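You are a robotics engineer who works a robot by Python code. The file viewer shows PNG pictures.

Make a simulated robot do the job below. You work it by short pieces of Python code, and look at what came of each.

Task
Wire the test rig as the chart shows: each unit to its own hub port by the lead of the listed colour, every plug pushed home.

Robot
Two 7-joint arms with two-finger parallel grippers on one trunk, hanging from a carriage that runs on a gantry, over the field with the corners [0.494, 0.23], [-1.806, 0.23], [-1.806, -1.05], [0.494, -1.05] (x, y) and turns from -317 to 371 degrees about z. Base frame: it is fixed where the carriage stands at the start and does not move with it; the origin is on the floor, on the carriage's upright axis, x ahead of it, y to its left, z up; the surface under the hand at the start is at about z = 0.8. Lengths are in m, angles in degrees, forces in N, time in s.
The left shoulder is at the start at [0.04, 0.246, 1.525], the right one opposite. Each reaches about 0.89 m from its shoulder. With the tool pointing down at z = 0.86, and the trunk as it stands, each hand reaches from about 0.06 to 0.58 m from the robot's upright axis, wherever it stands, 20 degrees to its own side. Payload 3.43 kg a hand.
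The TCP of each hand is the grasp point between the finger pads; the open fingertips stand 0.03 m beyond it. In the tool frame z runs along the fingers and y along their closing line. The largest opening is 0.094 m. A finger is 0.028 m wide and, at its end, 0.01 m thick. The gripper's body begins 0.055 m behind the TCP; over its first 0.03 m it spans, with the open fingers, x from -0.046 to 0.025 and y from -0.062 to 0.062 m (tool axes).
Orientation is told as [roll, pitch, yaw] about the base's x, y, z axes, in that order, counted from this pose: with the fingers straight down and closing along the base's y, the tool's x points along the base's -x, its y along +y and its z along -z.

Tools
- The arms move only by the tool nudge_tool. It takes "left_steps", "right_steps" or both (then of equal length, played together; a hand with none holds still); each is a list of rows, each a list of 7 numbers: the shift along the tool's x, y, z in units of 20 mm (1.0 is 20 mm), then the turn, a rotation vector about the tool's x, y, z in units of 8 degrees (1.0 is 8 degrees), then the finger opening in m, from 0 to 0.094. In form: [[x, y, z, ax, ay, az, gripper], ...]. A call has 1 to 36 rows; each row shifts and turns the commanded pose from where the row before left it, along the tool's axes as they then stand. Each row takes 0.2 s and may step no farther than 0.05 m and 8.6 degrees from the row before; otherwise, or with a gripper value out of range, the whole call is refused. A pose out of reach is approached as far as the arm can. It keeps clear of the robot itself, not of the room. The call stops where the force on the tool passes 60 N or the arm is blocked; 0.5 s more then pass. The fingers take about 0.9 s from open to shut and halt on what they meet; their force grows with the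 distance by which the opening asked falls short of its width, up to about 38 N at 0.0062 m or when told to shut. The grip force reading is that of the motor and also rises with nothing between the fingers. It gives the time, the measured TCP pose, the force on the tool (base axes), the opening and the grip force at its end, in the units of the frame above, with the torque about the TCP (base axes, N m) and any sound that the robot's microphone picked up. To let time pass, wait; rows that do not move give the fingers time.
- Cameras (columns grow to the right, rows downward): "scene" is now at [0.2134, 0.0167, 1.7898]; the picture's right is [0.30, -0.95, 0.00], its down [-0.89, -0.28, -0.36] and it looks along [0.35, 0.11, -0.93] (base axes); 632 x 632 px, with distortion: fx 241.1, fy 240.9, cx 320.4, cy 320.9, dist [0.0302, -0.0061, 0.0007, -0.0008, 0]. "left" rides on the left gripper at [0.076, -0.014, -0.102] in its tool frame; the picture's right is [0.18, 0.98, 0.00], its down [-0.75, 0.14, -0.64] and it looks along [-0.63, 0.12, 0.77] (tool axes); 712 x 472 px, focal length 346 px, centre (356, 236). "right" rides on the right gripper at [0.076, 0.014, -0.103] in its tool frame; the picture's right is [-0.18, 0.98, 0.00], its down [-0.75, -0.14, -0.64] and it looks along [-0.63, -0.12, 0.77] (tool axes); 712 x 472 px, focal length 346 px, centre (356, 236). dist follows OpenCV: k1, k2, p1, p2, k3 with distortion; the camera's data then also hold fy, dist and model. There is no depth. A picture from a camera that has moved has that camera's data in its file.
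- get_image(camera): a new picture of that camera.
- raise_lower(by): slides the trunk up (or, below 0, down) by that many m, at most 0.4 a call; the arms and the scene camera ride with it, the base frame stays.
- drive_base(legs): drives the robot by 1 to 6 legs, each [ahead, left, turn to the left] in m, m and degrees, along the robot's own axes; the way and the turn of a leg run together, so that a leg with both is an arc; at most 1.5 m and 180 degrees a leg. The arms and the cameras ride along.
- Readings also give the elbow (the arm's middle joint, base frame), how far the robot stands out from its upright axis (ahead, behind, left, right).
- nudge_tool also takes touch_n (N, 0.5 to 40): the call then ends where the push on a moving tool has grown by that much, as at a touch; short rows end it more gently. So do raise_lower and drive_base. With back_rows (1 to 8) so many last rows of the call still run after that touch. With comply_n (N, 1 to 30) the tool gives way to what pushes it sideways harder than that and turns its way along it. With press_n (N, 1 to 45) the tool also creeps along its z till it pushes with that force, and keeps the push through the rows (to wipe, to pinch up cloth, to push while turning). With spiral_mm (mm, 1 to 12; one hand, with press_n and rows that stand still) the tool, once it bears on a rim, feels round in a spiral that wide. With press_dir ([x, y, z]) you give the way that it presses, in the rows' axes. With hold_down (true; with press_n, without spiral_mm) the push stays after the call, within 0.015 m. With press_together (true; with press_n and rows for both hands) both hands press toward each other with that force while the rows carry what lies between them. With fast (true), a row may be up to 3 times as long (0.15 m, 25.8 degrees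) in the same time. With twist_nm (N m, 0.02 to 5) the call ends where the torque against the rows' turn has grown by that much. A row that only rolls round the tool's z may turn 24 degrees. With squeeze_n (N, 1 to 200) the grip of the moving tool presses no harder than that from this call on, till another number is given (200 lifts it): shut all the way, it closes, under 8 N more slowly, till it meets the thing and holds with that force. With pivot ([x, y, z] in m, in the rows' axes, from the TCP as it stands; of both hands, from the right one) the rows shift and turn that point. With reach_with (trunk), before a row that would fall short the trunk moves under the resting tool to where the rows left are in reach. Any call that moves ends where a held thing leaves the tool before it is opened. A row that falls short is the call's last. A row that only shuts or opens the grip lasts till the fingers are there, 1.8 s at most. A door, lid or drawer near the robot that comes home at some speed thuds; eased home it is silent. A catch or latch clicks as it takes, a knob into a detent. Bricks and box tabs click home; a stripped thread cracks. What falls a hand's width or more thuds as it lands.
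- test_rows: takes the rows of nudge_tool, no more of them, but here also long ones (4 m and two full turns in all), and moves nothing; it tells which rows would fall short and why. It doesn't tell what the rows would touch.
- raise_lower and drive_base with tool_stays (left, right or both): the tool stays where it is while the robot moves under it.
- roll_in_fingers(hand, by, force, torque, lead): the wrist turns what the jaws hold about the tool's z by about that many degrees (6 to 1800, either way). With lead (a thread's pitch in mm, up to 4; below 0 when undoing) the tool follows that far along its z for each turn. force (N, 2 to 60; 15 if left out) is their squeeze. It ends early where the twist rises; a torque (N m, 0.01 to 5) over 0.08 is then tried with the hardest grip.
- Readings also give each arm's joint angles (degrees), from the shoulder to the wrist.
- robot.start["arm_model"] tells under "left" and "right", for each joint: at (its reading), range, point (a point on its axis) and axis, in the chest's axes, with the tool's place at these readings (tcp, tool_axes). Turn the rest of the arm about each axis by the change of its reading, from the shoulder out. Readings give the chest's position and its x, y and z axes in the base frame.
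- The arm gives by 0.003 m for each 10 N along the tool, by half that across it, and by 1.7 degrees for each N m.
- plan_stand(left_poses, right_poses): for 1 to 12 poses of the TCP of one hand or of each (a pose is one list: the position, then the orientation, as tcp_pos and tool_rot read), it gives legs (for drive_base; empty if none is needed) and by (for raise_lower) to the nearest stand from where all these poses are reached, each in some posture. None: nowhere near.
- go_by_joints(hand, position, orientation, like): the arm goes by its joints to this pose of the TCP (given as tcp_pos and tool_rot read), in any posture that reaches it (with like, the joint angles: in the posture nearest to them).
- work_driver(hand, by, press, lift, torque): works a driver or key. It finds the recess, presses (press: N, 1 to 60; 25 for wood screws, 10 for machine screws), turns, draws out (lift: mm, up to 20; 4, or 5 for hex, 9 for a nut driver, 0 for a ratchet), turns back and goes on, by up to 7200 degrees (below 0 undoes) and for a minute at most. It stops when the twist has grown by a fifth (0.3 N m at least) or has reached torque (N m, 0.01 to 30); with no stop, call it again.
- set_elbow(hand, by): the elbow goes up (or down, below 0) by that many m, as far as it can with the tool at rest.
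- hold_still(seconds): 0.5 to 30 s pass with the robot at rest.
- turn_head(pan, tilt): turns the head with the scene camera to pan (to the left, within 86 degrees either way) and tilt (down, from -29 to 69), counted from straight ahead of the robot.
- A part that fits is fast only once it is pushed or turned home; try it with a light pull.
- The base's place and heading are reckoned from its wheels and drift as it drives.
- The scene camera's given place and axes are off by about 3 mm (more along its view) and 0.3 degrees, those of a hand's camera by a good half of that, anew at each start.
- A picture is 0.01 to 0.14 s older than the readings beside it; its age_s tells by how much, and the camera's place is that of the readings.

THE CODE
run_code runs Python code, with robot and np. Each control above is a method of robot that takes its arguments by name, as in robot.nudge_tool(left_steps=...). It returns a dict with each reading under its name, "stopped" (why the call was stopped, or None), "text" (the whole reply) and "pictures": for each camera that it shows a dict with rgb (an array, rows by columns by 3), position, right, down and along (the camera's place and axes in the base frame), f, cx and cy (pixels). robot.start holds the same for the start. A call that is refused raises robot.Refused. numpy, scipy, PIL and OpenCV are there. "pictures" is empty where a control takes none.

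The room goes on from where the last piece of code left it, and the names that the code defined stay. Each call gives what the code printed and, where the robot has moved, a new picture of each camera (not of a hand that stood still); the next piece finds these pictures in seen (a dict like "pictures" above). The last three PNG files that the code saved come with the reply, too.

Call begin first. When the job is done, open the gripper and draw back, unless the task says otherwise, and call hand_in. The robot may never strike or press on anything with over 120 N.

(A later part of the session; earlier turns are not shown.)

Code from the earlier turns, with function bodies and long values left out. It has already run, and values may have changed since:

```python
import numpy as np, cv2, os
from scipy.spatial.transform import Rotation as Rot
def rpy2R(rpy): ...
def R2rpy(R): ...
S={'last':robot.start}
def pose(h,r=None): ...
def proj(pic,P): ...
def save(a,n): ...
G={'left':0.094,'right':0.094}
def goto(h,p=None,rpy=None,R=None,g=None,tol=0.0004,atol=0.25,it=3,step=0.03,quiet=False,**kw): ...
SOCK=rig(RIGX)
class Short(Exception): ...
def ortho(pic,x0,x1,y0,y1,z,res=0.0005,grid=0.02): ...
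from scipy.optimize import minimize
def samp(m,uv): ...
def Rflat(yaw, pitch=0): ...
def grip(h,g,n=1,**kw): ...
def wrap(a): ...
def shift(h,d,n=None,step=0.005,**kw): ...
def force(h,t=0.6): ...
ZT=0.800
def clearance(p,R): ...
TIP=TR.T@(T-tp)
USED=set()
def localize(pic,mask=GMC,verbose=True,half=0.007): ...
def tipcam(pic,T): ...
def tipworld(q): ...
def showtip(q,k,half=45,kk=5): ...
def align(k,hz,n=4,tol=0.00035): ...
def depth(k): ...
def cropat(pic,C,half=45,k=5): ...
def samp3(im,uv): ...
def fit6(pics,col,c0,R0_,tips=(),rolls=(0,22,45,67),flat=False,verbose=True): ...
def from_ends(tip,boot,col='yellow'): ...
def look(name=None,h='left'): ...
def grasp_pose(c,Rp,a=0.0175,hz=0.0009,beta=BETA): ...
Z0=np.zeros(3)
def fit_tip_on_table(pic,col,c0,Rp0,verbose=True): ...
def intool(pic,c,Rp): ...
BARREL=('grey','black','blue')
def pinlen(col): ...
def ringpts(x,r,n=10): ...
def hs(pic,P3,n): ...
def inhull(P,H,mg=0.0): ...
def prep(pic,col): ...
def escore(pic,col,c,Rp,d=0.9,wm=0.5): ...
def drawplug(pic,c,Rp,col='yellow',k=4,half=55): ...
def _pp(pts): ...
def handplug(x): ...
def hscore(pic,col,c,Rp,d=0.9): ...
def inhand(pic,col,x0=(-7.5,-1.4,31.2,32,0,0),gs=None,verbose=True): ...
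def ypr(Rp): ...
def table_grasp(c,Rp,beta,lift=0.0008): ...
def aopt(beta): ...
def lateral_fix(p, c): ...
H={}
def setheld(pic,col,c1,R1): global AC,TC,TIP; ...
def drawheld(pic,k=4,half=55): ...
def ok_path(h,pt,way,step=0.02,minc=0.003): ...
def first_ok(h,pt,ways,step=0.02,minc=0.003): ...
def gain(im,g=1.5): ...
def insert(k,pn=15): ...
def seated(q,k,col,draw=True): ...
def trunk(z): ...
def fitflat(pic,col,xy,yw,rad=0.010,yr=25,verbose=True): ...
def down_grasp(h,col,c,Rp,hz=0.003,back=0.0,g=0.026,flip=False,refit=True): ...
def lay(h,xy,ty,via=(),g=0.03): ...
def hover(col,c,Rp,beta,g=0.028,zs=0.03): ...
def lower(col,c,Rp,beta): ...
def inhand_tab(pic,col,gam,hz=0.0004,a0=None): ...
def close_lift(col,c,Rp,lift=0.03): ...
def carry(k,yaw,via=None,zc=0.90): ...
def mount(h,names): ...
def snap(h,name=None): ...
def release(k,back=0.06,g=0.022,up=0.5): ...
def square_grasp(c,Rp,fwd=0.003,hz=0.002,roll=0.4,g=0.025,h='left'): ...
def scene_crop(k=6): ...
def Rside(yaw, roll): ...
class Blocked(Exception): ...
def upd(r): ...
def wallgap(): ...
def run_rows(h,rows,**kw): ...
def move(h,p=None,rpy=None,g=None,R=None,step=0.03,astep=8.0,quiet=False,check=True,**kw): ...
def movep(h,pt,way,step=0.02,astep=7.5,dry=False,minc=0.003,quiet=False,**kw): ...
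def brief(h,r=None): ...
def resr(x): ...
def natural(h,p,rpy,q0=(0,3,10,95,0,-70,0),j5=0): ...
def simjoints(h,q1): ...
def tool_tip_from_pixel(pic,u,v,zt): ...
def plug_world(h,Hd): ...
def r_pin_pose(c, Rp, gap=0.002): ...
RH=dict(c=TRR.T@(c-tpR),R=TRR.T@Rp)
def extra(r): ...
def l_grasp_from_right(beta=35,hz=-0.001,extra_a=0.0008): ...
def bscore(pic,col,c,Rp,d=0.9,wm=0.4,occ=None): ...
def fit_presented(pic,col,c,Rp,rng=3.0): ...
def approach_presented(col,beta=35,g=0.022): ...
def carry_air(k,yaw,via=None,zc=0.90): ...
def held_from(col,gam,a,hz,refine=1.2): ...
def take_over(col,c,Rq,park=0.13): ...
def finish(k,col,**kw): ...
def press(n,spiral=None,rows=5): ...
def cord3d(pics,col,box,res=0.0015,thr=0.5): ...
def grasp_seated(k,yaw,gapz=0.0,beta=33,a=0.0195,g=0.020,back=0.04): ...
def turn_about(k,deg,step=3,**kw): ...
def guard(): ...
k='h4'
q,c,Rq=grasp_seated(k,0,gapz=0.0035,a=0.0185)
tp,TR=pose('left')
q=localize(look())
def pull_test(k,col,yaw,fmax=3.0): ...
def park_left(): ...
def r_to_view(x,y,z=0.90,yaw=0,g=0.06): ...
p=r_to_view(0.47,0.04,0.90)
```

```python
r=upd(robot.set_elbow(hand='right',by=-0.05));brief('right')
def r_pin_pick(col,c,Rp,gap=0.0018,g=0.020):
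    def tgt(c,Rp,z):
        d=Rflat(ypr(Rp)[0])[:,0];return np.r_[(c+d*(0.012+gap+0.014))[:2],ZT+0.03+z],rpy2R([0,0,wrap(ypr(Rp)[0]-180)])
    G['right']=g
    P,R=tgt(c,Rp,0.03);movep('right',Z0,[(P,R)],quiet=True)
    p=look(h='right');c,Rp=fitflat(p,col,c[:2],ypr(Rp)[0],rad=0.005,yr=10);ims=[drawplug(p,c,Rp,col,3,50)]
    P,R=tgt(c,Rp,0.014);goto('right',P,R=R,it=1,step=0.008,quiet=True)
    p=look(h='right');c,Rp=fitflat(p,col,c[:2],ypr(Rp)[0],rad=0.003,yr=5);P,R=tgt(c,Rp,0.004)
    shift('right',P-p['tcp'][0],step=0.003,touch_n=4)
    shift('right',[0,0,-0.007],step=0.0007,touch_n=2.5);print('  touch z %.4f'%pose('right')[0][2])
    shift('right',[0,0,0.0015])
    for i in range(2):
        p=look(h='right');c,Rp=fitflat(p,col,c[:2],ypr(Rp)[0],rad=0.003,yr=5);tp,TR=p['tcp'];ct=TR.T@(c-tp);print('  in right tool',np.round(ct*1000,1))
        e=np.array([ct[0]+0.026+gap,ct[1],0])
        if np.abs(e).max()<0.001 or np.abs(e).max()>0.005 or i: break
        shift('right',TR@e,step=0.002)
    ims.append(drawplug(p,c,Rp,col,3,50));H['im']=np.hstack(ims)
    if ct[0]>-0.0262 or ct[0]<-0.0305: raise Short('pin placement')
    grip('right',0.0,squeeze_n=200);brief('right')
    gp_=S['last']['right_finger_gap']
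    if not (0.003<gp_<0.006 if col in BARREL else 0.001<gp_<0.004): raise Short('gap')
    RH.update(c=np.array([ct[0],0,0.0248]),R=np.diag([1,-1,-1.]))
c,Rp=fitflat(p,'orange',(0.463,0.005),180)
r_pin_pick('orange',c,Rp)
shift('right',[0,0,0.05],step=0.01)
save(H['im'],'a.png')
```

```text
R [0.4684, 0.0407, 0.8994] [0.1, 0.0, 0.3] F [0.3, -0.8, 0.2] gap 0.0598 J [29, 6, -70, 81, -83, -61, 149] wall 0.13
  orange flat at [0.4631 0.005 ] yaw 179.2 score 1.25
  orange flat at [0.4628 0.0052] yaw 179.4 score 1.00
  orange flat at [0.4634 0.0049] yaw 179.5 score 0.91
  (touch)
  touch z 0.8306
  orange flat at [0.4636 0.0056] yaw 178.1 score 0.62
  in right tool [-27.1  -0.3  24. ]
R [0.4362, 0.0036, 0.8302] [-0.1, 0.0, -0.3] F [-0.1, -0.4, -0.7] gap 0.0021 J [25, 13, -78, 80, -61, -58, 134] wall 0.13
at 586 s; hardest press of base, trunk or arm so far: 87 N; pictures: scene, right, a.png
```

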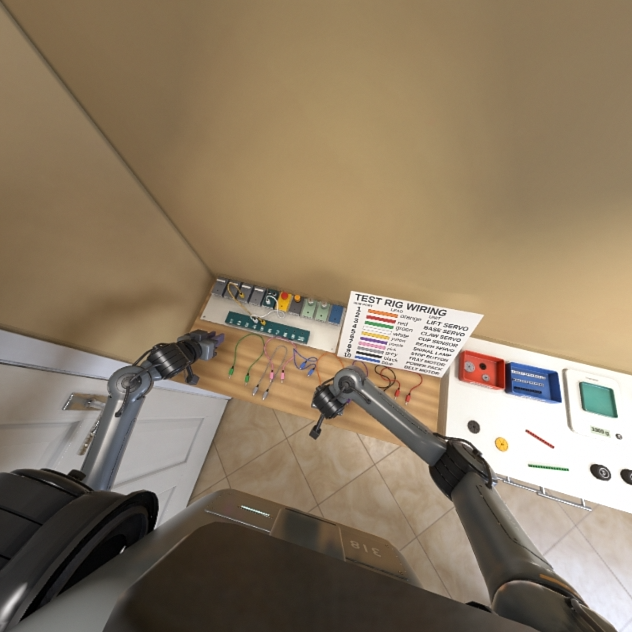

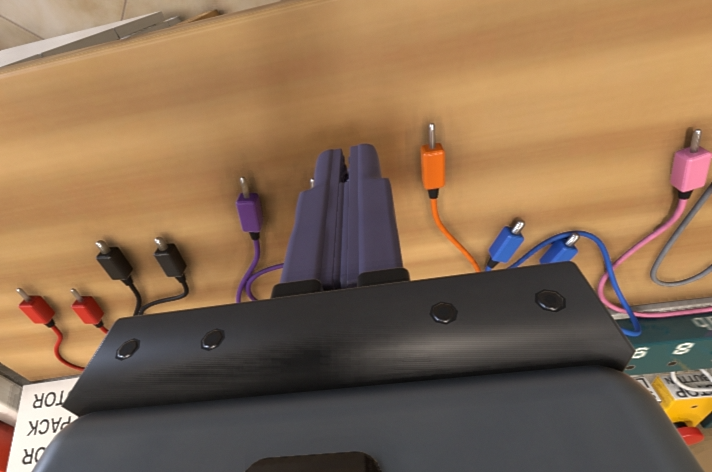

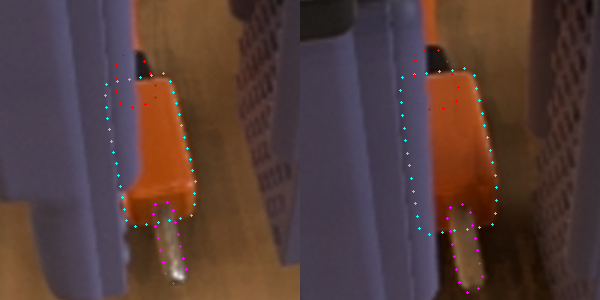

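```python
PINPT=np.array([0,0,0.024])
def r_present(P,yaw=75,via=None):
    RP=Rside(yaw,0);p0,Ra=pose('right');P0=p0+Ra@PINPT;P=np.array(P,float)
    end=[(P,RP)];mid=lambda f,z:np.r_[(P0*(1-f)+P*f)[:2],z]
    ways=[[(mid(0.15,z),rpy2R([0,pt_,yy]))]+end for z in(0.95,0.92,0.99) for pt_,yy in((-35,35),(-20,50),(-45,10),(0,40))]
    r=movep('right',PINPT,first_ok('right',PINPT,ways),step=0.015,astep=6,touch_n=4)
    if r['stopped']: raise Blocked('touch while lifting')
r_present([0.53,0.12,1.02])
movep('left',Z0,[([0.45,0.30,1.0],rpy2R([0,-35,-50]))])
upd(robot.hold_still(seconds=1.5));pl=look('o1')
save(scene_crop(4),'b.png')
```

```text
path 0 ok
R [0.5237, 0.0961, 1.019] [155.4, -89.8, -80.5] F [-0.7, -0.2, -0.7] gap 0.0021 J [48, 24, -124, 88, 44, 14, 52] wall 0.13
L [0.4505, 0.3014, 1.001] [0.2, -35.2, -50.1] F [0.2, 0.3, -0.3] gap 0.0198 J [-41, 33, 19, 124, -62, -23, 26] wall 0.12
at 602 s; hardest press of base, trunk or arm so far: 87 N; pictures: scene, right, left, b.png
```

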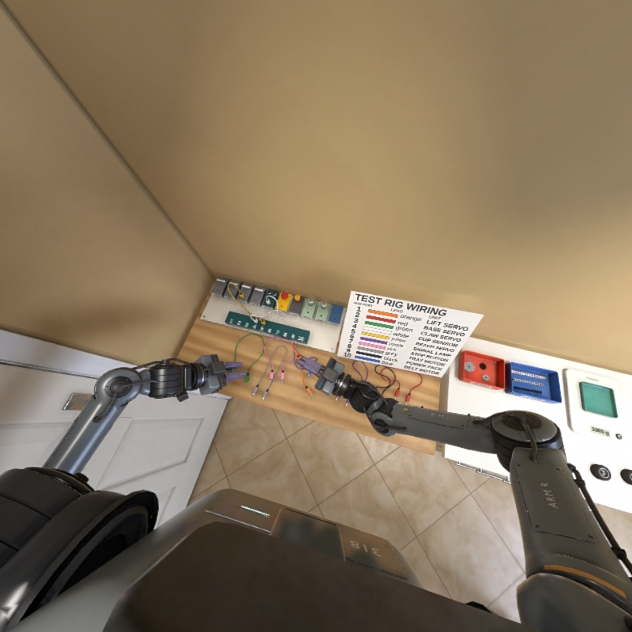

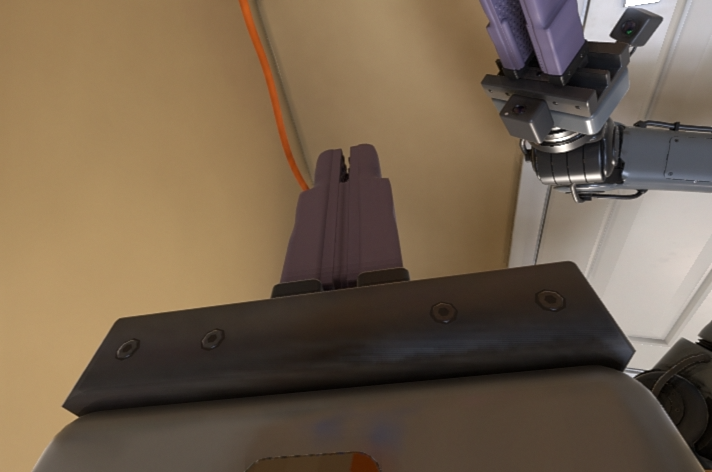

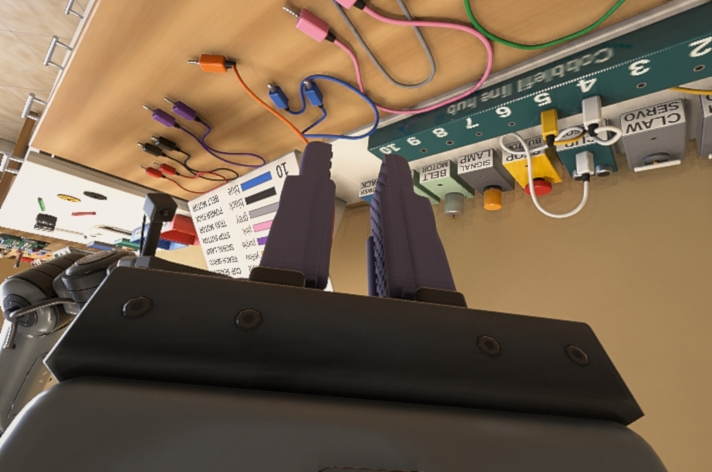

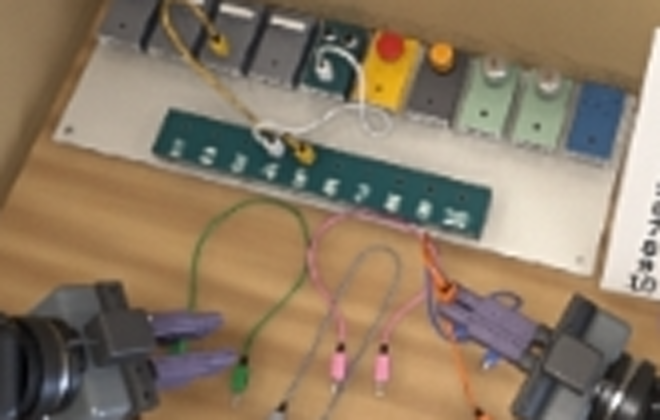

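```python
movep('right',PINPT,[([0.52,0.12,1.14],Rside(75,0))],step=0.012,touch_n=4)
grip('left',0.06)
movep('left',Z0,[([0.44,0.24,0.96],rpy2R([0,-35,-45]))])
upd(robot.hold_still(seconds=2));pl=look('o1');pl2=look('o2')
print(np.abs(pl['rgb'].astype(int)-pl2['rgb']).max())
```

```text
R [0.5139, 0.0946, 1.139] [121.9, -89.9, -46.6] F [0.2, 0.2, -0.3] gap 0.0021 J [60, 32, -124, 113, 39, 2, 48] wall 0.12
L [0.4385, 0.2403, 0.9599] [-0.5, -34.9, -44.7] F [-0.5, -0.3, 0.5] gap 0.06 J [-41, 23, 9, 123, -50, -33, 17] wall 0.18
45
at 614 s; hardest press of base, trunk or arm so far: 87 N; pictures: scene, right, left
```

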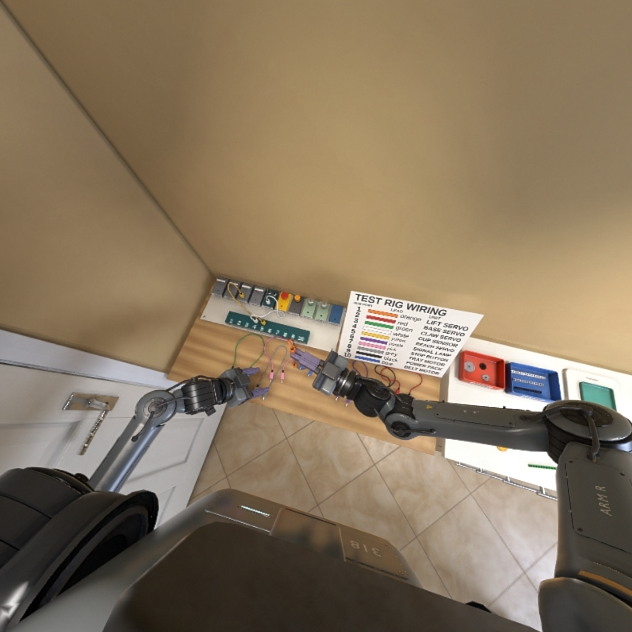

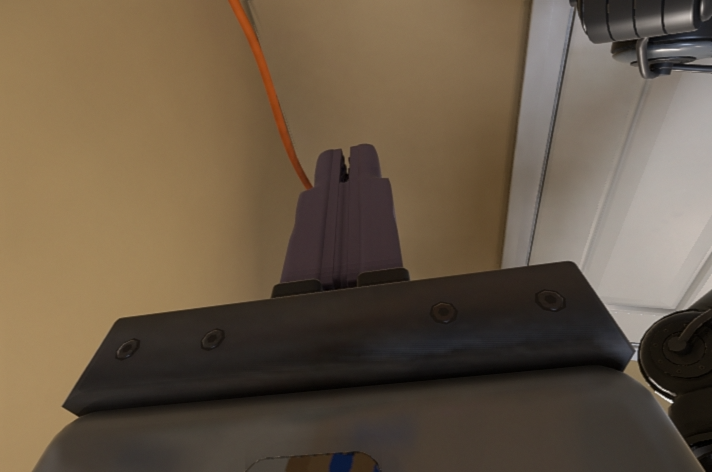

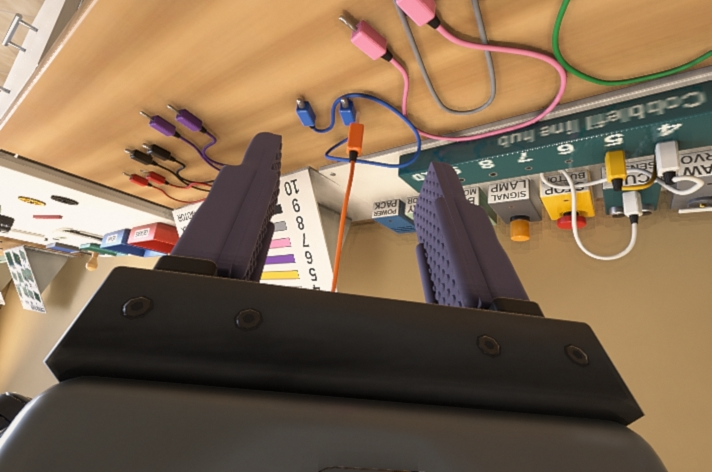

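```python
def Rhang(yaw): return Rflat(yaw+180,90)
def find_hanging(pics,col,c0,rad=(0.06,0.06,0.05),res=0.003):
    for p in pics: prep(p,col)
    g=[np.arange(c0[i]-rad[i],c0[i]+rad[i],res) for i in range(3)];C=np.stack(np.meshgrid(*g,indexing='ij'),-1).reshape(-1,3);sc=np.zeros(len(C))
    for p in pics:
        m=cv2.GaussianBlur(p['m'],(0,0),1.5);dk=cv2.GaussianBlur(p['dark'],(0,0),1.0)
        d=c0-p['position'];e=np.cross(d,[0,0,1]);e/=np.linalg.norm(e)
        for off,mm,w in [(e*a+[0,0,b],m,1/6) for a in(-.0035,.0035) for b in(-.009,0,.008)]+[(e*a+[0,0,b],m,-0.1) for a in(-.012,.012) for b in(-.008,.008)]+[(np.array([0,0,.017]),dk,0.25),(e*.005+[0,0,-.02],m,-0.15),(-e*.005+[0,0,-.02],m,-0.15)]:
            sc+=w*samp(mm,proj(p,C+off))
    c=C[sc.argmax()];print('  coarse',np.round(c,3),'%.2f'%(sc.max()/len(pics)));return c
def fit_hanging(pics,col,c0,yaw0=None,depth_w=0.0,rng=0):
    for p in pics: prep(p,col)
    d=c0-pics[-1]['position'];d/=np.linalg.norm(d)
    un=lambda x,y0:(c0+x[:3]/1000,Rot.from_rotvec([x[4]*0.02,x[5]*0.02,0]).as_matrix()@Rhang(y0+x[3]*8))
    f=lambda x,y0,dd,wm:-np.mean([escore(p,col,*un(x,y0),dd,wm) for p in pics])+depth_w*(x[:3]@d)**2+0.01*(x[4]**2+x[5]**2)
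    sol=[]
    for y0 in((-30,0,30) if yaw0 is None else (yaw0,)):
        x=np.zeros(6)
        if rng:
            e1=np.cross(d,[0,0,1]);e1/=np.linalg.norm(e1);e2=np.cross(d,e1);g=np.arange(-rng,rng+.1,1.0)
            x=min([np.r_[e1*a+e2*b,0,0,0] for a in g for b in g],key=lambda x:f(x,y0,1.6,1.0))
        for dd,wm,sz in((1.6,1.0,1.0),(0.9,0.3,0.5)):
            s=minimize(f,x,args=(y0,dd,wm),method='Nelder-Mead',options=dict(initial_simplex=np.vstack([x,x+np.eye(6)*sz]),xatol=0.03,fatol=3e-4,maxfev=300));x=s.x
        sol.append((s.fun,x,y0))
    fun,x,y0=min(sol,key=lambda o:o[0]);yaw=(y0+x[3]*8+45)%90-45
    print('  hanging',np.round(c0+x[:3]/1000,4),'yaw %.0f'%yaw,'tilt',np.round(x[4:]*1.15,1),'score %.2f'%-fun);return c0+x[:3]/1000,yaw
movep('left',Z0,[([0.45,0.30,0.95],rpy2R([0,-35,-25]))],quiet=True)
movep('right',PINPT,[([0.545,0.19,1.15],Rside(75,0))],step=0.008,touch_n=4)
upd(robot.hold_still(seconds=3));pa=look()
movep('left',Z0,[([0.47,0.215,0.945],rpy2R([0,-35,0]))],quiet=True);pb=look()
c=find_hanging([pa,pb],'orange',np.array([0.55,0.21,0.88]))
c,yw=fit_hanging([pa,pb],'orange',c)
save(np.hstack([drawplug(p,c,Rhang(yw),'orange',4,50) for p in(pa,pb)]),'a.png')
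```

```text
R [0.5415, 0.1684, 1.1511] [144.7, -89.9, -69.9] F [-0.3, 0.2, -0.1] gap 0.0021 J [60, 22, -118, 105, 35, -4, 53] wall 0.19
  coarse [0.568 0.222 0.854] 1.08
  hanging [0.5667 0.2219 0.8552] yaw -21 tilt [-0.7  0.5] score 0.98
at 625 s; hardest press of base, trunk or arm so far: 87 N; pictures: scene, right, left, a.png
```

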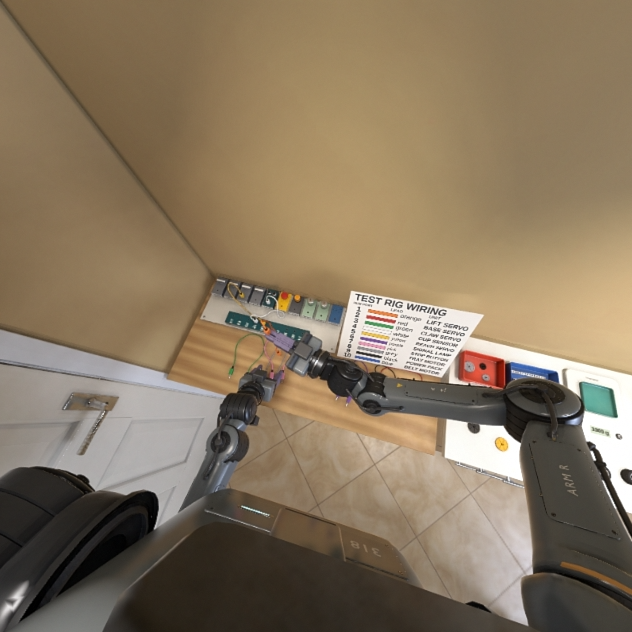

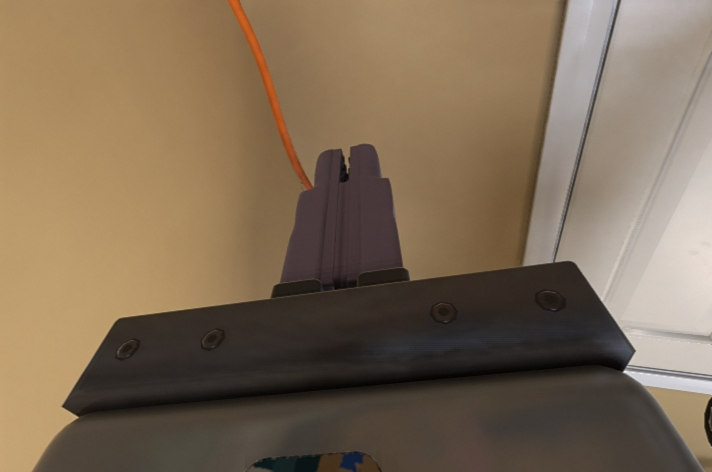

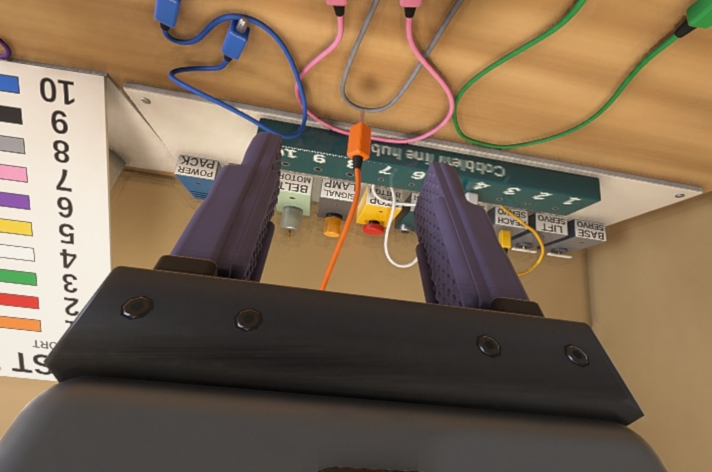

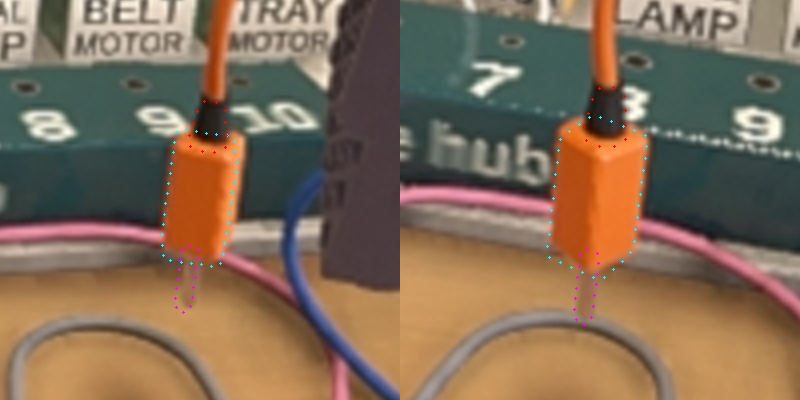

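```python
def grasp_hanging(col,c,yw,prev,beta=33,g=0.028):
    ty=float(np.clip(yw,-25,25));G['left']=g;ims=[]
    pose_=lambda c:grasp_pose(c,Rhang(ty),aopt(beta)+0.001,-0.001,beta)
    gp,GR=pose_(c);movep('left',Z0,[(gp-GR[:,2]*0.035,GR)],step=0.012,quiet=True)
    p=look();c,yw=fit_hanging(prev[-2:]+[p],col,c,yw,rng=2)
    for back in(0.015,0.0,None):
        gp,GR=pose_(c);e=gp+GR[:,1]*0.0006-GR[:,2]*(back or 0)-p['tcp'][0]
        if back is None and np.linalg.norm(e)<0.0013: break
        shift('left',e,step=0.003,touch_n=4);p=look();c,yw=fit_hanging([p],col,c,yw,depth_w=0.04,rng=2);ims.append(drawplug(p,c,Rhang(yw),col,3,50))
    tp,TR=p['tcp'];Rq=Rhang(ty);intool(p,c,Rq);A=Rq.T@(tp+TR@[-0.014,0,0.03]-c);gm=-R2rpy(TR)[1]
    grip('left',0.0,squeeze_n=8);g1=S['last']['left_finger_gap']
    H['im']=np.hstack(ims[-2:])
    if g1>0.0125: raise Short('gap %.4f'%g1)
    grip('left',0.0,squeeze_n=200);brief('left');upd(robot.hold_still(seconds=0.5))
    held_from(col,gm,0.012-A[0],A[2]+0.006,refine=1.6)
grasp_hanging('orange',c,-27,[pa,pb])
save(np.hstack([H['im'],cv2.resize(H['im3'],(300,300))]),'a.png')
```

```text
hanging [0.5661 0.2213 0.8562] yaw -35 tilt [-2.  0.] score 0.92
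  hanging [0.5667 0.2207 0.8569] yaw -33 tilt [ 0.2 -0.5] score 1.12
  hanging [0.567  0.2205 0.8564] yaw -37 tilt [-1.  -0.1] score 1.18
  hanging [0.5682 0.2212 0.8573] yaw -35 tilt [-1.1  0.1] score 1.14
  in tool: centre [-5.4 -1.  32.3] gamma 33.1 side -0.4 corner A: a=18.6 hz=0.0
L [0.5488, 0.2294, 0.8808] [0.5, -33.0, -25.0] F [-0.6, -0.1, 0.2] gap 0.011 J [-24, 6, 4, 102, -27, -44, 1] wall 0.28
  refine [-0.6 -0.8] score 1.05
  held orange tip [ 8.5  0.2 53.6] gamma 33.1
at 637 s; hardest press of base, trunk or arm so far: 87 N; pictures: scene, left, a.png
```

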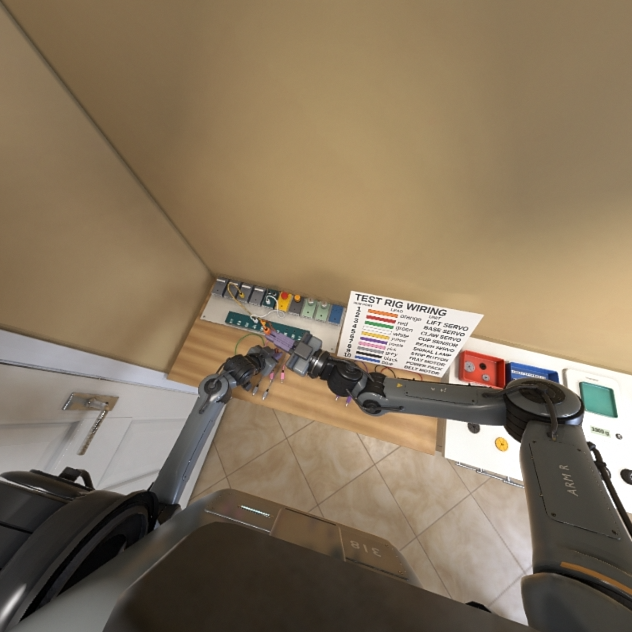

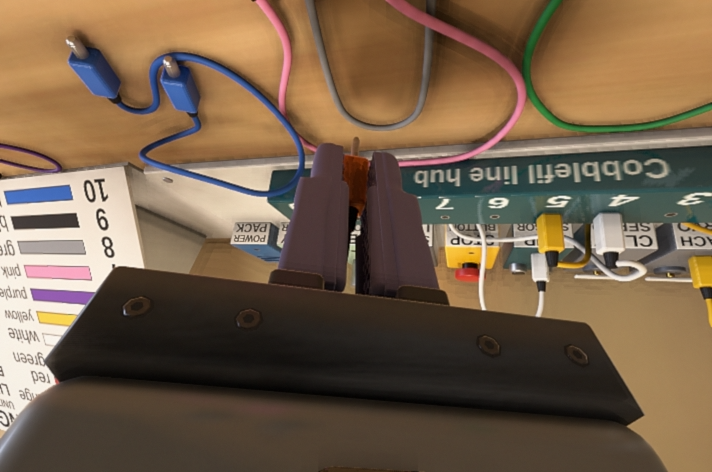

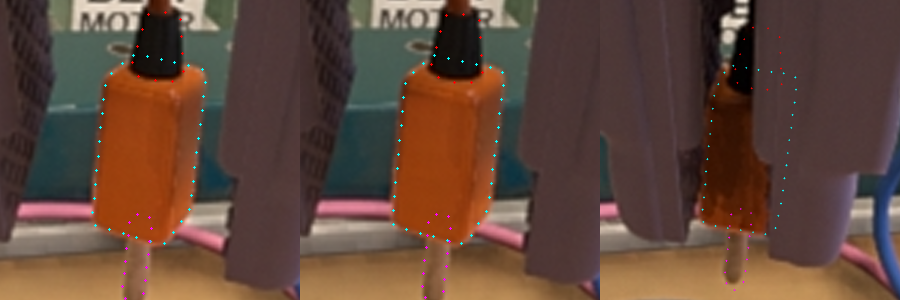

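```python
def cord_span():
    tp,TR=pose('left');b1=tp+TR@(H['ct']-H['Rt'][:,0]*0.02);c,Rp=plug_world('right',RH);b2=c-Rp[:,0]*0.02
    return np.linalg.norm(b1-b2)
def lmove(P,yaw=0,**kw):
    r=movep('left',TIP,[(np.array(P,float),rpy2R([0,-H['gam'],yaw]))],step=0.012,quiet=True,touch_n=4,**kw)
    if r['stopped']: raise Blocked('touch left')
def rmove(P,yaw=75):
    r=movep('right',PINPT,[(np.array(P,float),Rside(yaw,0))],step=0.012,quiet=True,touch_n=4)
    if r['stopped']: raise Blocked('touch right')
lmove([0.57,0.23,0.88],-20);lmove([0.58,0.33,0.89],-5);print(cord_span())
rmove([0.56,0.20,1.04]);lmove([0.60,0.40,0.89]);print(cord_span())
rmove([0.57,0.23,0.97]);print(cord_span())
k='h1';q=carry_air(k,0,via=(0.61,0.45),zc=0.885);print(cord_span())
save(gain(H['im4'],1.3),'a.png')
```

```text
0.2978411341454199
0.25430855999192564
0.18826673911454128
  path 0 ok
L [0.6457, 0.4512, 0.8971] [-0.1, -33.1, 0.1] F [0.1, -1.0, 0.1] gap 0.011 J [-6, 14, 23, 84, -35, -44, 16] wall 0.12
  align h1 err [-0.2  -1.54 -5.15] tilt [-0.1  0. ] 3
  align h1 err [-0.41  0.35  0.69] tilt [0. 0.] 6
0.2699468822362547
at 666 s; hardest press of base, trunk or arm so far: 87 N; pictures: scene, right, left, a.png
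```

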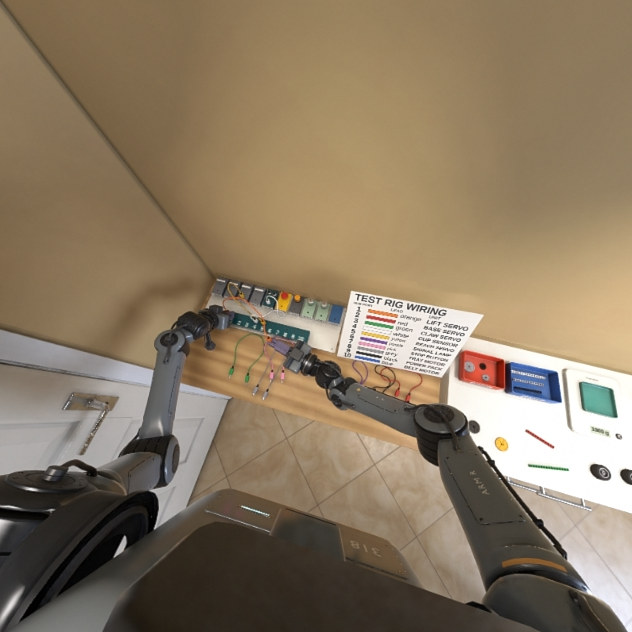

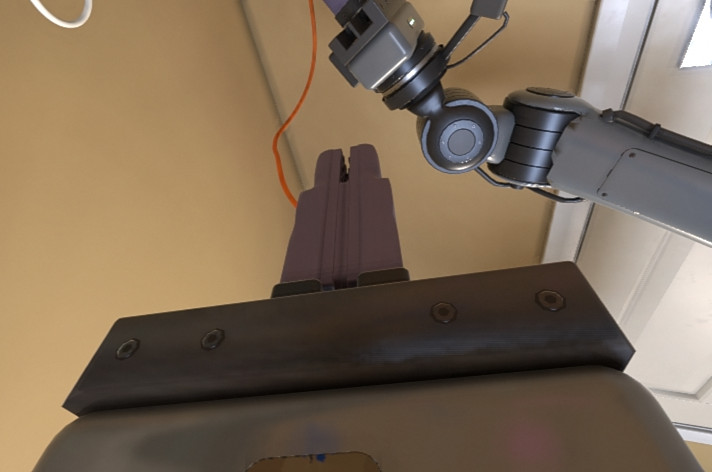

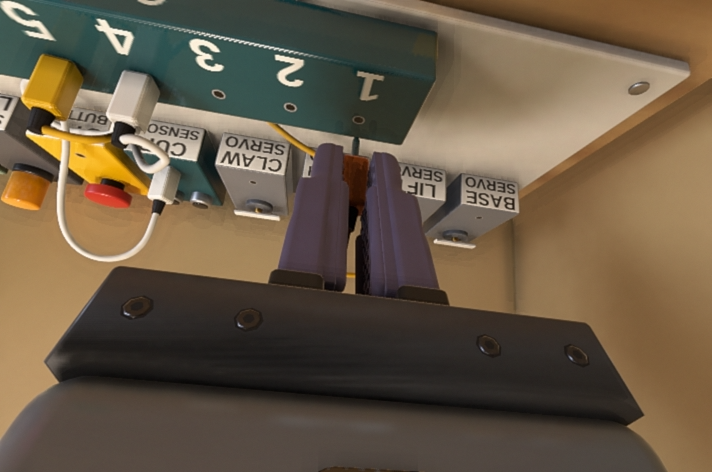

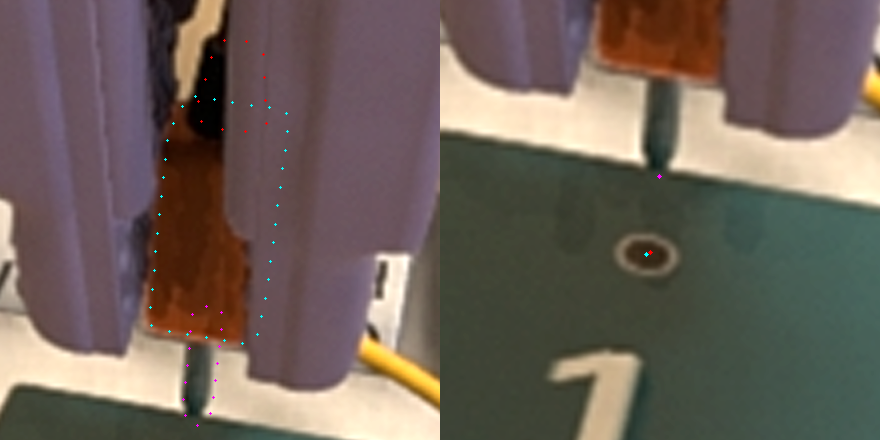

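```python
import inspect
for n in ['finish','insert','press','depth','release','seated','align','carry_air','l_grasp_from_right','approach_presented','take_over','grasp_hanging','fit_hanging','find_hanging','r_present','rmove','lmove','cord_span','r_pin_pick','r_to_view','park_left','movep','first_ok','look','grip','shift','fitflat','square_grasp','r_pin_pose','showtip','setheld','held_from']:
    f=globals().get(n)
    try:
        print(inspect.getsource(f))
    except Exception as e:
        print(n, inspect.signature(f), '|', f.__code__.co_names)
```

```text
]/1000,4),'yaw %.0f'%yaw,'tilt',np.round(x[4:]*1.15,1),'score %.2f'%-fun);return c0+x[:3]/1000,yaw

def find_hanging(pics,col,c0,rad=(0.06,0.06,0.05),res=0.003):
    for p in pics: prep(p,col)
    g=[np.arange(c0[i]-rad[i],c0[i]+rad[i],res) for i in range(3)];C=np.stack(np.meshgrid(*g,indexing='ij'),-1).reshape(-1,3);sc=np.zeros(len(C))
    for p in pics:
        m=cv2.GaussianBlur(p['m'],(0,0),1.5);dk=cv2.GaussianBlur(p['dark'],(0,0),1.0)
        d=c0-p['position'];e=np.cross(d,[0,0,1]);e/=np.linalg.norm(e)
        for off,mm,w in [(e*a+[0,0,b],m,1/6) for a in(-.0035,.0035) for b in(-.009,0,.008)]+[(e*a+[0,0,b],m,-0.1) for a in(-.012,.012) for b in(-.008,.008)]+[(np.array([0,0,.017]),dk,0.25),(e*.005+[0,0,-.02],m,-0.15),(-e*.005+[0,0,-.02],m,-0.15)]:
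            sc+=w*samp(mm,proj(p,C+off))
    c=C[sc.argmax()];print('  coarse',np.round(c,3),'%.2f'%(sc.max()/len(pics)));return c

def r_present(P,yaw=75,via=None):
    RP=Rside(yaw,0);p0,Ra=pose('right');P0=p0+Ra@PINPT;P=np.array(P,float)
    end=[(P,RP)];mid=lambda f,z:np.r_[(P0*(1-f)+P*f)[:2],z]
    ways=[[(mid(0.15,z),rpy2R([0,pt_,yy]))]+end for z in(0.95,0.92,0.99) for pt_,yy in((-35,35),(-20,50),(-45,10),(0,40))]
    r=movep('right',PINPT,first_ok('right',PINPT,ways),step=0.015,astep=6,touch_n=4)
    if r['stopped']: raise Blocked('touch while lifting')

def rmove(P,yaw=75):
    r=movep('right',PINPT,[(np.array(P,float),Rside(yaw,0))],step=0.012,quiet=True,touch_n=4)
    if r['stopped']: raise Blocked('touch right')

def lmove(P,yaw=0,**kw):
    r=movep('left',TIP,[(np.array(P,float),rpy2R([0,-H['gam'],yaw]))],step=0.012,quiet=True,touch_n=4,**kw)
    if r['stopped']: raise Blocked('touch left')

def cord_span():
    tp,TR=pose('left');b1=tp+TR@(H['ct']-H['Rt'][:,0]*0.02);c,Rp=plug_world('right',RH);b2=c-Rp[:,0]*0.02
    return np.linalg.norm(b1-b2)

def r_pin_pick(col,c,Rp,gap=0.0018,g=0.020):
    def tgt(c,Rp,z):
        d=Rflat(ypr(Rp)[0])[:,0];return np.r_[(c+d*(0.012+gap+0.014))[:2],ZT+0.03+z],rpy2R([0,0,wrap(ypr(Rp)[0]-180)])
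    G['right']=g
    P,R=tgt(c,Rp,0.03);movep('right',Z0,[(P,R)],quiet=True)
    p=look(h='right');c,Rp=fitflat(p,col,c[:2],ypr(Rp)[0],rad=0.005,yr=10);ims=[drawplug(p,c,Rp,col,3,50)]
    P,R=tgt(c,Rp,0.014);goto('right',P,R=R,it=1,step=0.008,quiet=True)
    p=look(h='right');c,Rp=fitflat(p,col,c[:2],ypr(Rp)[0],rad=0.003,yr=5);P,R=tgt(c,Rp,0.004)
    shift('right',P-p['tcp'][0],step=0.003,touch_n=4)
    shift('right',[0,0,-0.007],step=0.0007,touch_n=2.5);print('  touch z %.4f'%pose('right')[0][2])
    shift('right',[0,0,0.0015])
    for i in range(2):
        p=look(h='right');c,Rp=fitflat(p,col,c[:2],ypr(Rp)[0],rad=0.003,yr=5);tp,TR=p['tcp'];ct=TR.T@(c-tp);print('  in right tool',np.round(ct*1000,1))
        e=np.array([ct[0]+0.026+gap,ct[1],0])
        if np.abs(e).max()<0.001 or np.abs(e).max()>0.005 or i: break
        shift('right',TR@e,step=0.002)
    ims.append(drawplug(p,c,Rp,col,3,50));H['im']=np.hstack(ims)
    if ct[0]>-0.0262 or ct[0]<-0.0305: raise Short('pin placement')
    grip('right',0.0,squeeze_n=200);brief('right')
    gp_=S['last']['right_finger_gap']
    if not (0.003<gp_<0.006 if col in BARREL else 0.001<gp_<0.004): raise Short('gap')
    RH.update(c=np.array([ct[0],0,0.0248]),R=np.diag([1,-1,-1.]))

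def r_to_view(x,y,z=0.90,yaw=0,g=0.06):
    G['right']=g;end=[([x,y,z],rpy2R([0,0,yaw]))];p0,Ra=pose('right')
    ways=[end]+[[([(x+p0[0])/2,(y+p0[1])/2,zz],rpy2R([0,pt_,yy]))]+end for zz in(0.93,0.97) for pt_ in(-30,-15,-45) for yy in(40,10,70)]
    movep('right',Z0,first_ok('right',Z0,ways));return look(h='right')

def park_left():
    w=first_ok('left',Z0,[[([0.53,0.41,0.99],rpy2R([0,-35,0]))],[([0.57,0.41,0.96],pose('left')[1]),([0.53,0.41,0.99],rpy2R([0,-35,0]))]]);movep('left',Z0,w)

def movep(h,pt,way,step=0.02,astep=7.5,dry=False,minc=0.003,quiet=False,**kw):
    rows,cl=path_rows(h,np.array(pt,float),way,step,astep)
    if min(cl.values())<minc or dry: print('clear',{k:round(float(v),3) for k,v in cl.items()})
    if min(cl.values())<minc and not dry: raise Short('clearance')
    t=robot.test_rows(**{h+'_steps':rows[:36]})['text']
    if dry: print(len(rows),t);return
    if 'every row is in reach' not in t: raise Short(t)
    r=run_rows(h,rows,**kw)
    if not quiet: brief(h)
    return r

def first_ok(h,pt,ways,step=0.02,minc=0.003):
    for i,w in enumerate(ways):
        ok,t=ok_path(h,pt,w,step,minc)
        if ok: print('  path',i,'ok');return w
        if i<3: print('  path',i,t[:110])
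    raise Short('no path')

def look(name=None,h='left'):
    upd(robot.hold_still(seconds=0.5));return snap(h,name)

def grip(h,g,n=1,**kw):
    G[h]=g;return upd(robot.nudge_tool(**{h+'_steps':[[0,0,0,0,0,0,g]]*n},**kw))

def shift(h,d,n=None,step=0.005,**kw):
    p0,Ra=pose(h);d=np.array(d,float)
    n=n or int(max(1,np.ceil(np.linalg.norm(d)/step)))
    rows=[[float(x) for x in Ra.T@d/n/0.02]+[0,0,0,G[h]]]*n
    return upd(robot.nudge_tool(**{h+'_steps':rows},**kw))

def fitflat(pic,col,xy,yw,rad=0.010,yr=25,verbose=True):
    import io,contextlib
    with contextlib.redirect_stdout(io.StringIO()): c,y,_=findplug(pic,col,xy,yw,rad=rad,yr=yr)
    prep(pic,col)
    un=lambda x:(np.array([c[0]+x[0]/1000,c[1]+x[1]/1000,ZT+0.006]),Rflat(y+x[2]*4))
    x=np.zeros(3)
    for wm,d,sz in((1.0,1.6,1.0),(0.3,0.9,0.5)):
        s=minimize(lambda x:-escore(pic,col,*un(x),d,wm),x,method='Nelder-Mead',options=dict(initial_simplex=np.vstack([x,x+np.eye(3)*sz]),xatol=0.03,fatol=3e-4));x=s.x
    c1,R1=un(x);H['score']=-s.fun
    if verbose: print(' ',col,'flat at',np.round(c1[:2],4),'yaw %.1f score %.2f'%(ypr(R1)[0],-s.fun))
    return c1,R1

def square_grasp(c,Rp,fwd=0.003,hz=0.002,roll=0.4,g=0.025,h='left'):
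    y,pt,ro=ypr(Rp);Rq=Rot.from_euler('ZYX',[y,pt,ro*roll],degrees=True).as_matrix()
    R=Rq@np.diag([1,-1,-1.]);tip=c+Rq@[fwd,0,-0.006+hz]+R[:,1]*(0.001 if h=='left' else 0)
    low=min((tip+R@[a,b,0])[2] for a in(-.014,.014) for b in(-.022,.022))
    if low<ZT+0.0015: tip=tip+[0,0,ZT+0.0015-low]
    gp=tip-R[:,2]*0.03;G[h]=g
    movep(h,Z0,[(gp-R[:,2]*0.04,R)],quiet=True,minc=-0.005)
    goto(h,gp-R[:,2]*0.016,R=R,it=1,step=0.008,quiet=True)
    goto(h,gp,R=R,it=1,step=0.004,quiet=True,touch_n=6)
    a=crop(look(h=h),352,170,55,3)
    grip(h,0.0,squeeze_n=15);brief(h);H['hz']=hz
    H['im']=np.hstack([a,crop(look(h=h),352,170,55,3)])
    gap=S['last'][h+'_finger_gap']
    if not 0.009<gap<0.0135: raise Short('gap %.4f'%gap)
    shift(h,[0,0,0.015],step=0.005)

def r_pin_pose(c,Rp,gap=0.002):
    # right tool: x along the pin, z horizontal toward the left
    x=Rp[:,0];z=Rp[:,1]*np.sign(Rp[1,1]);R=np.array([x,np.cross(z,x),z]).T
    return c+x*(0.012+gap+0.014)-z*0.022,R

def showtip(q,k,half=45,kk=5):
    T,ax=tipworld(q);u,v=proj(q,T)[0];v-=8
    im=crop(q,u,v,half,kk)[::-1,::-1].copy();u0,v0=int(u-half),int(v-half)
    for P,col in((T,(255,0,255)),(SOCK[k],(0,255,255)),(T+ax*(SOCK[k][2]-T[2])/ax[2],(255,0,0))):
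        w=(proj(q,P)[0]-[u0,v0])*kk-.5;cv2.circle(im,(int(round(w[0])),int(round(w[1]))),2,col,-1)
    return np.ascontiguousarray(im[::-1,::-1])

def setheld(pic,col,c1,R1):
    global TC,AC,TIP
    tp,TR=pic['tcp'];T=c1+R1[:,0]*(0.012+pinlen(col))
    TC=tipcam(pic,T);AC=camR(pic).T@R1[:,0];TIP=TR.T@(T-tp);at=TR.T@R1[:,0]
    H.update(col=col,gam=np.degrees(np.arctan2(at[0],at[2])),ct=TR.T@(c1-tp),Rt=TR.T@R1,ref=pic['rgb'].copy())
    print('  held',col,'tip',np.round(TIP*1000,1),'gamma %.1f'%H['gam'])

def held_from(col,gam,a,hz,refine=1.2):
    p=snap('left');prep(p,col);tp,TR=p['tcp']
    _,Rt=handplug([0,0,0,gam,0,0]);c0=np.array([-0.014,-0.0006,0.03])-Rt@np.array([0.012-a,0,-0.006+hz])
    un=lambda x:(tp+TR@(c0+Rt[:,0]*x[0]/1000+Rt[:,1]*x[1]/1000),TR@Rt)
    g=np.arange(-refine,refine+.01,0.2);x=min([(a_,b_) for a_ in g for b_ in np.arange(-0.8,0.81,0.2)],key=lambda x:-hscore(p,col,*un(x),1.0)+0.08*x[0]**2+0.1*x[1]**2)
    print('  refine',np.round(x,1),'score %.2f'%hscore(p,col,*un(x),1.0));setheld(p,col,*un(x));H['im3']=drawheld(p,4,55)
at 666 s; hardest press of base, trunk or arm so far: 87 N; pictures: none, as the robot has not moved
```

```python
finish('h1','orange',g=0.020,up=0.0)
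```

```text
(touch)
tip-socket mm [-0.18 -0.45 -3.16] 5
   the left tool went since the first touch: [0.0027, -0.0008, -0.0078]
tip-socket mm [  2.21  -0.32 -12.71] 0
  snap False depth 12.7
Traceback (most recent call last):
  File "code113", line 1, in <module>
    finish('h1','orange',g=0.020,up=0.0)
    ~~~~~~^^^^^^^^^^^^^^^^^^^^^^^^^^^^^^
  File "code89", line 5, in finish
    if not sn or dp<pinlen(col)-0.0025: save(gain(im,1.3),'a.png');raise Short('not home')
                                                                   ^^^^^^^^^^^^^^^^^^^^^^^
Short: not home
at 678 s; hardest press of base, trunk or arm so far: 87 N; pictures: scene, left, a.png
```

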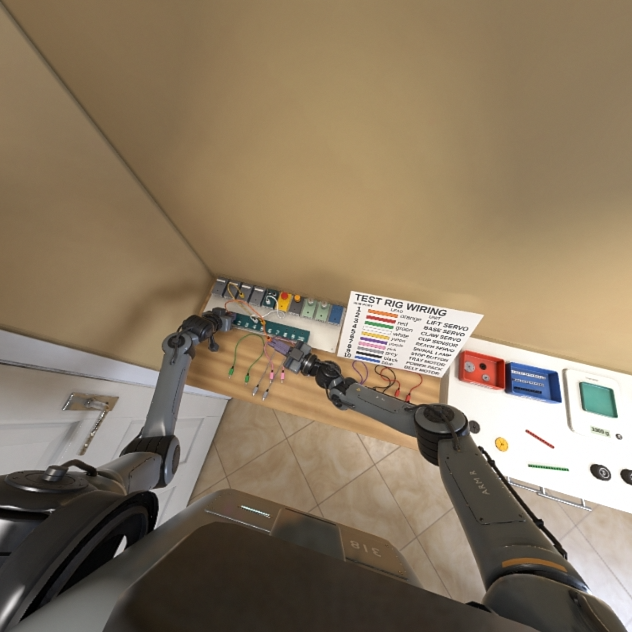

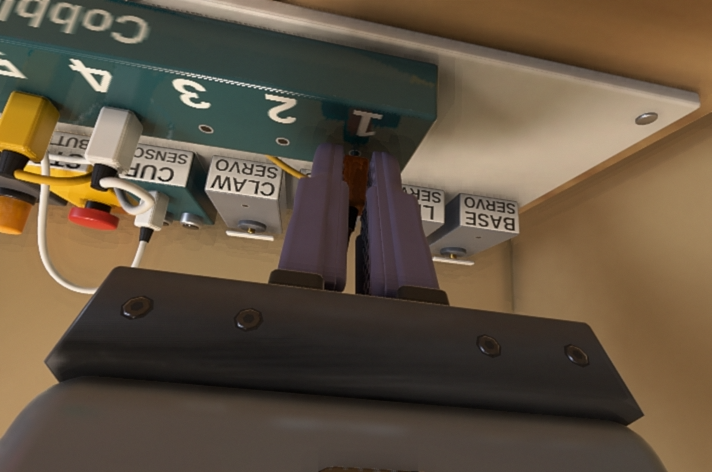

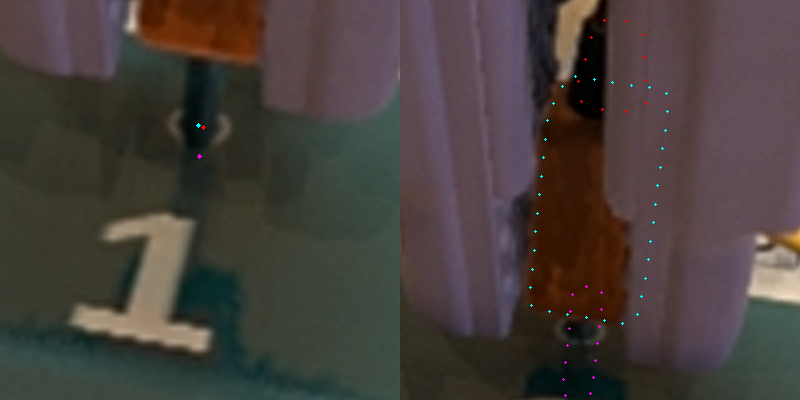

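```python
print(S['last']['text'])
tp,TR=pose('left');print(np.round(tp,4),np.round(R2rpy(TR),1),H['gam'])
```

```text
time_s: 678.2
left_tcp_pos: [0.6473, 0.4481, 0.8722]
left_tool_rot: [1.1, -33.9, 0.2]
left_wrist_force: [1.8, 1.0, -0.3]
left_mean force: [-0.87, -1.18, 7.57]
left_moment: [0.04, 0.03, 0.01]
left_finger_gap: 0.011
left_finger_force: 34.8
left_joint angles: [-6.2, 13.8, 20.0, 79.8, -28.9, -39.8, 12.4]
left_elbow: [0.2192, 0.3436, 1.1372]
right_tcp_pos: [0.5668, 0.2077, 0.9694]
right_tool_rot: [164.2, -89.9, -89.2]
right_wrist_force: [0.9, 0.1, 0.5]
right_mean force: [-0.03, -0.07, -0.08]
right_moment: [-0.04, -0.02, 0.04]
right_finger_gap: 0.0021
right_finger_force: 38.3
right_joint angles: [39.0, 2.6, -115.8, 56.1, 40.1, 19.9, 59.8]
right_elbow: [0.4246, -0.2255, 1.1928]
left joints allow a turn about the tool's z of: [260.0, -100.0]
the left tool went since the first touch: [0.0027, -0.0008, -0.0078]
trunk travel left (down, up): [-0.618, 0.163]
robot x, y, heading: [0.1837, 0.0083, 0.1]
stands out: [0.492, 0.094, 0.497, 0.317]
chest position: [0.1845, 0.0059, 1.4642]
chest axes: [[1.0, -0.0019, 0.0003], [0.0019, 1.0, 0.0001], [-0.0003, -0.0001, 1.0]]
head pan, tilt: [15.1, 68.8]
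hardest press of base, trunk or arm so far: 87 N
stops so far: 3
stopped in row 5 (left hand): it sank and bears again, or is held from two sides; the commanded pose is now the measured one
[0.6473 0.4481 0.8722] [  1.1 -33.9   0.2] 33.05153179273364
at 678 s; hardest press of base, trunk or arm so far: 87 N; pictures: none, as the robot has not moved
```

```python
r=shift('left',[-0.0022,0.0005,0],step=0.0008);force('left',0.8);print(S['last']['left_mean force']);q=depth('h1');a=drawheld(q,4,50)
r=press(15,rows=8);print(r['left_mean force']);q=depth('h1');b=drawheld(q,4,50)
save(gain(np.hstack([a,b]),1.4),'a.png')
```

```text
[4.65, -0.1, 0.48]
tip-socket mm [  3.07   0.02 -10.99] 4
[-0.78, -2.73, 14.26]
tip-socket mm [  3.2    0.03 -11.31] 4
at 682 s; hardest press of base, trunk or arm so far: 87 N; pictures: scene, right, a.png
```

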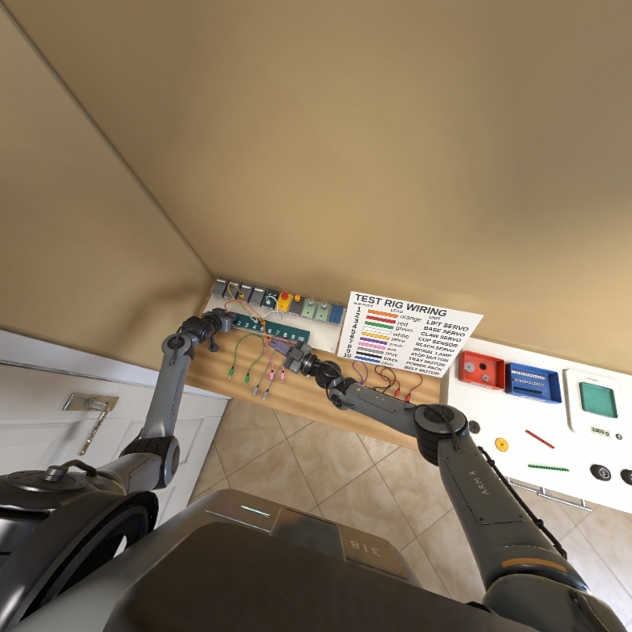

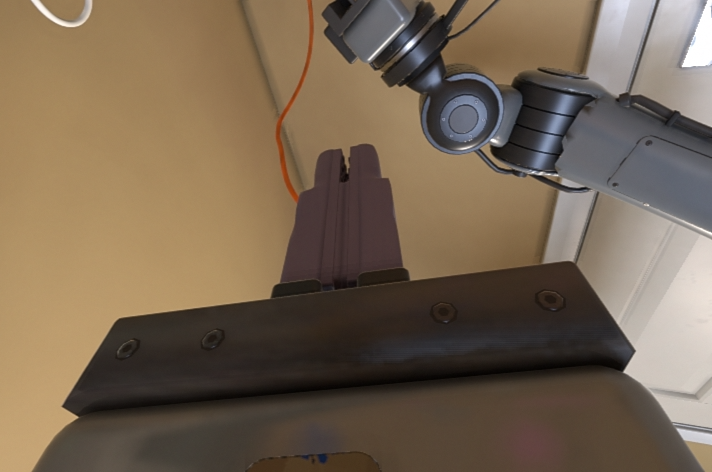

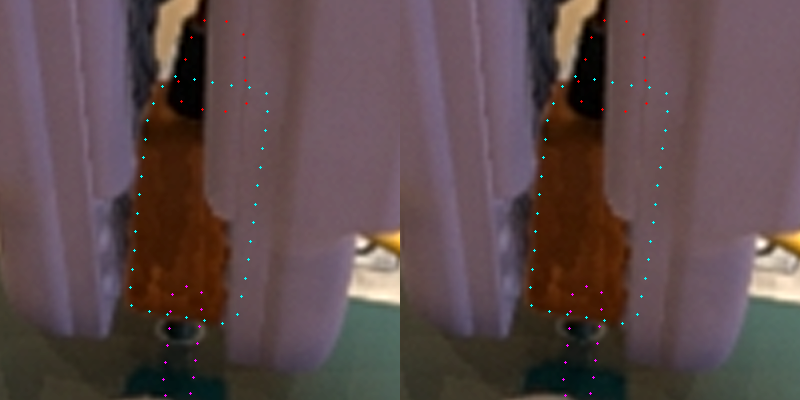

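```python
force('left',0.8);print(S['last']['left_mean force'],S['last']['left_moment'],S['last']['left_tcp_pos'],S['last']['left_tool_rot'])
r=shift('left',[0.0008,-0.0005,0],step=0.0008);force('left',0.8);print(S['last']['left_mean force'])
r=press(21,rows=8);print(r['left_mean force'],r['left_moment'],r['left_tcp_pos'],r['left_tool_rot']);q=depth('h1');b=drawheld(q,4,50)
save(gain(np.hstack([b]),1.4),'a.png')
```

```text
[-0.87, -2.53, 14.35] [-0.12, -0.16, -0.09] [0.6469, 0.4487, 0.8716] [1.0, -34.6, 0.1]
[-2.41, -1.75, 14.86]
[-4.64, -2.99, 20.65] [-0.14, -0.1, -0.09] [0.6466, 0.4485, 0.8706] [1.0, -34.7, -0.1]
tip-socket mm [  3.23   0.08 -11.89] 4
at 686 s; hardest press of base, trunk or arm so far: 87 N; pictures: scene, right, a.png
```

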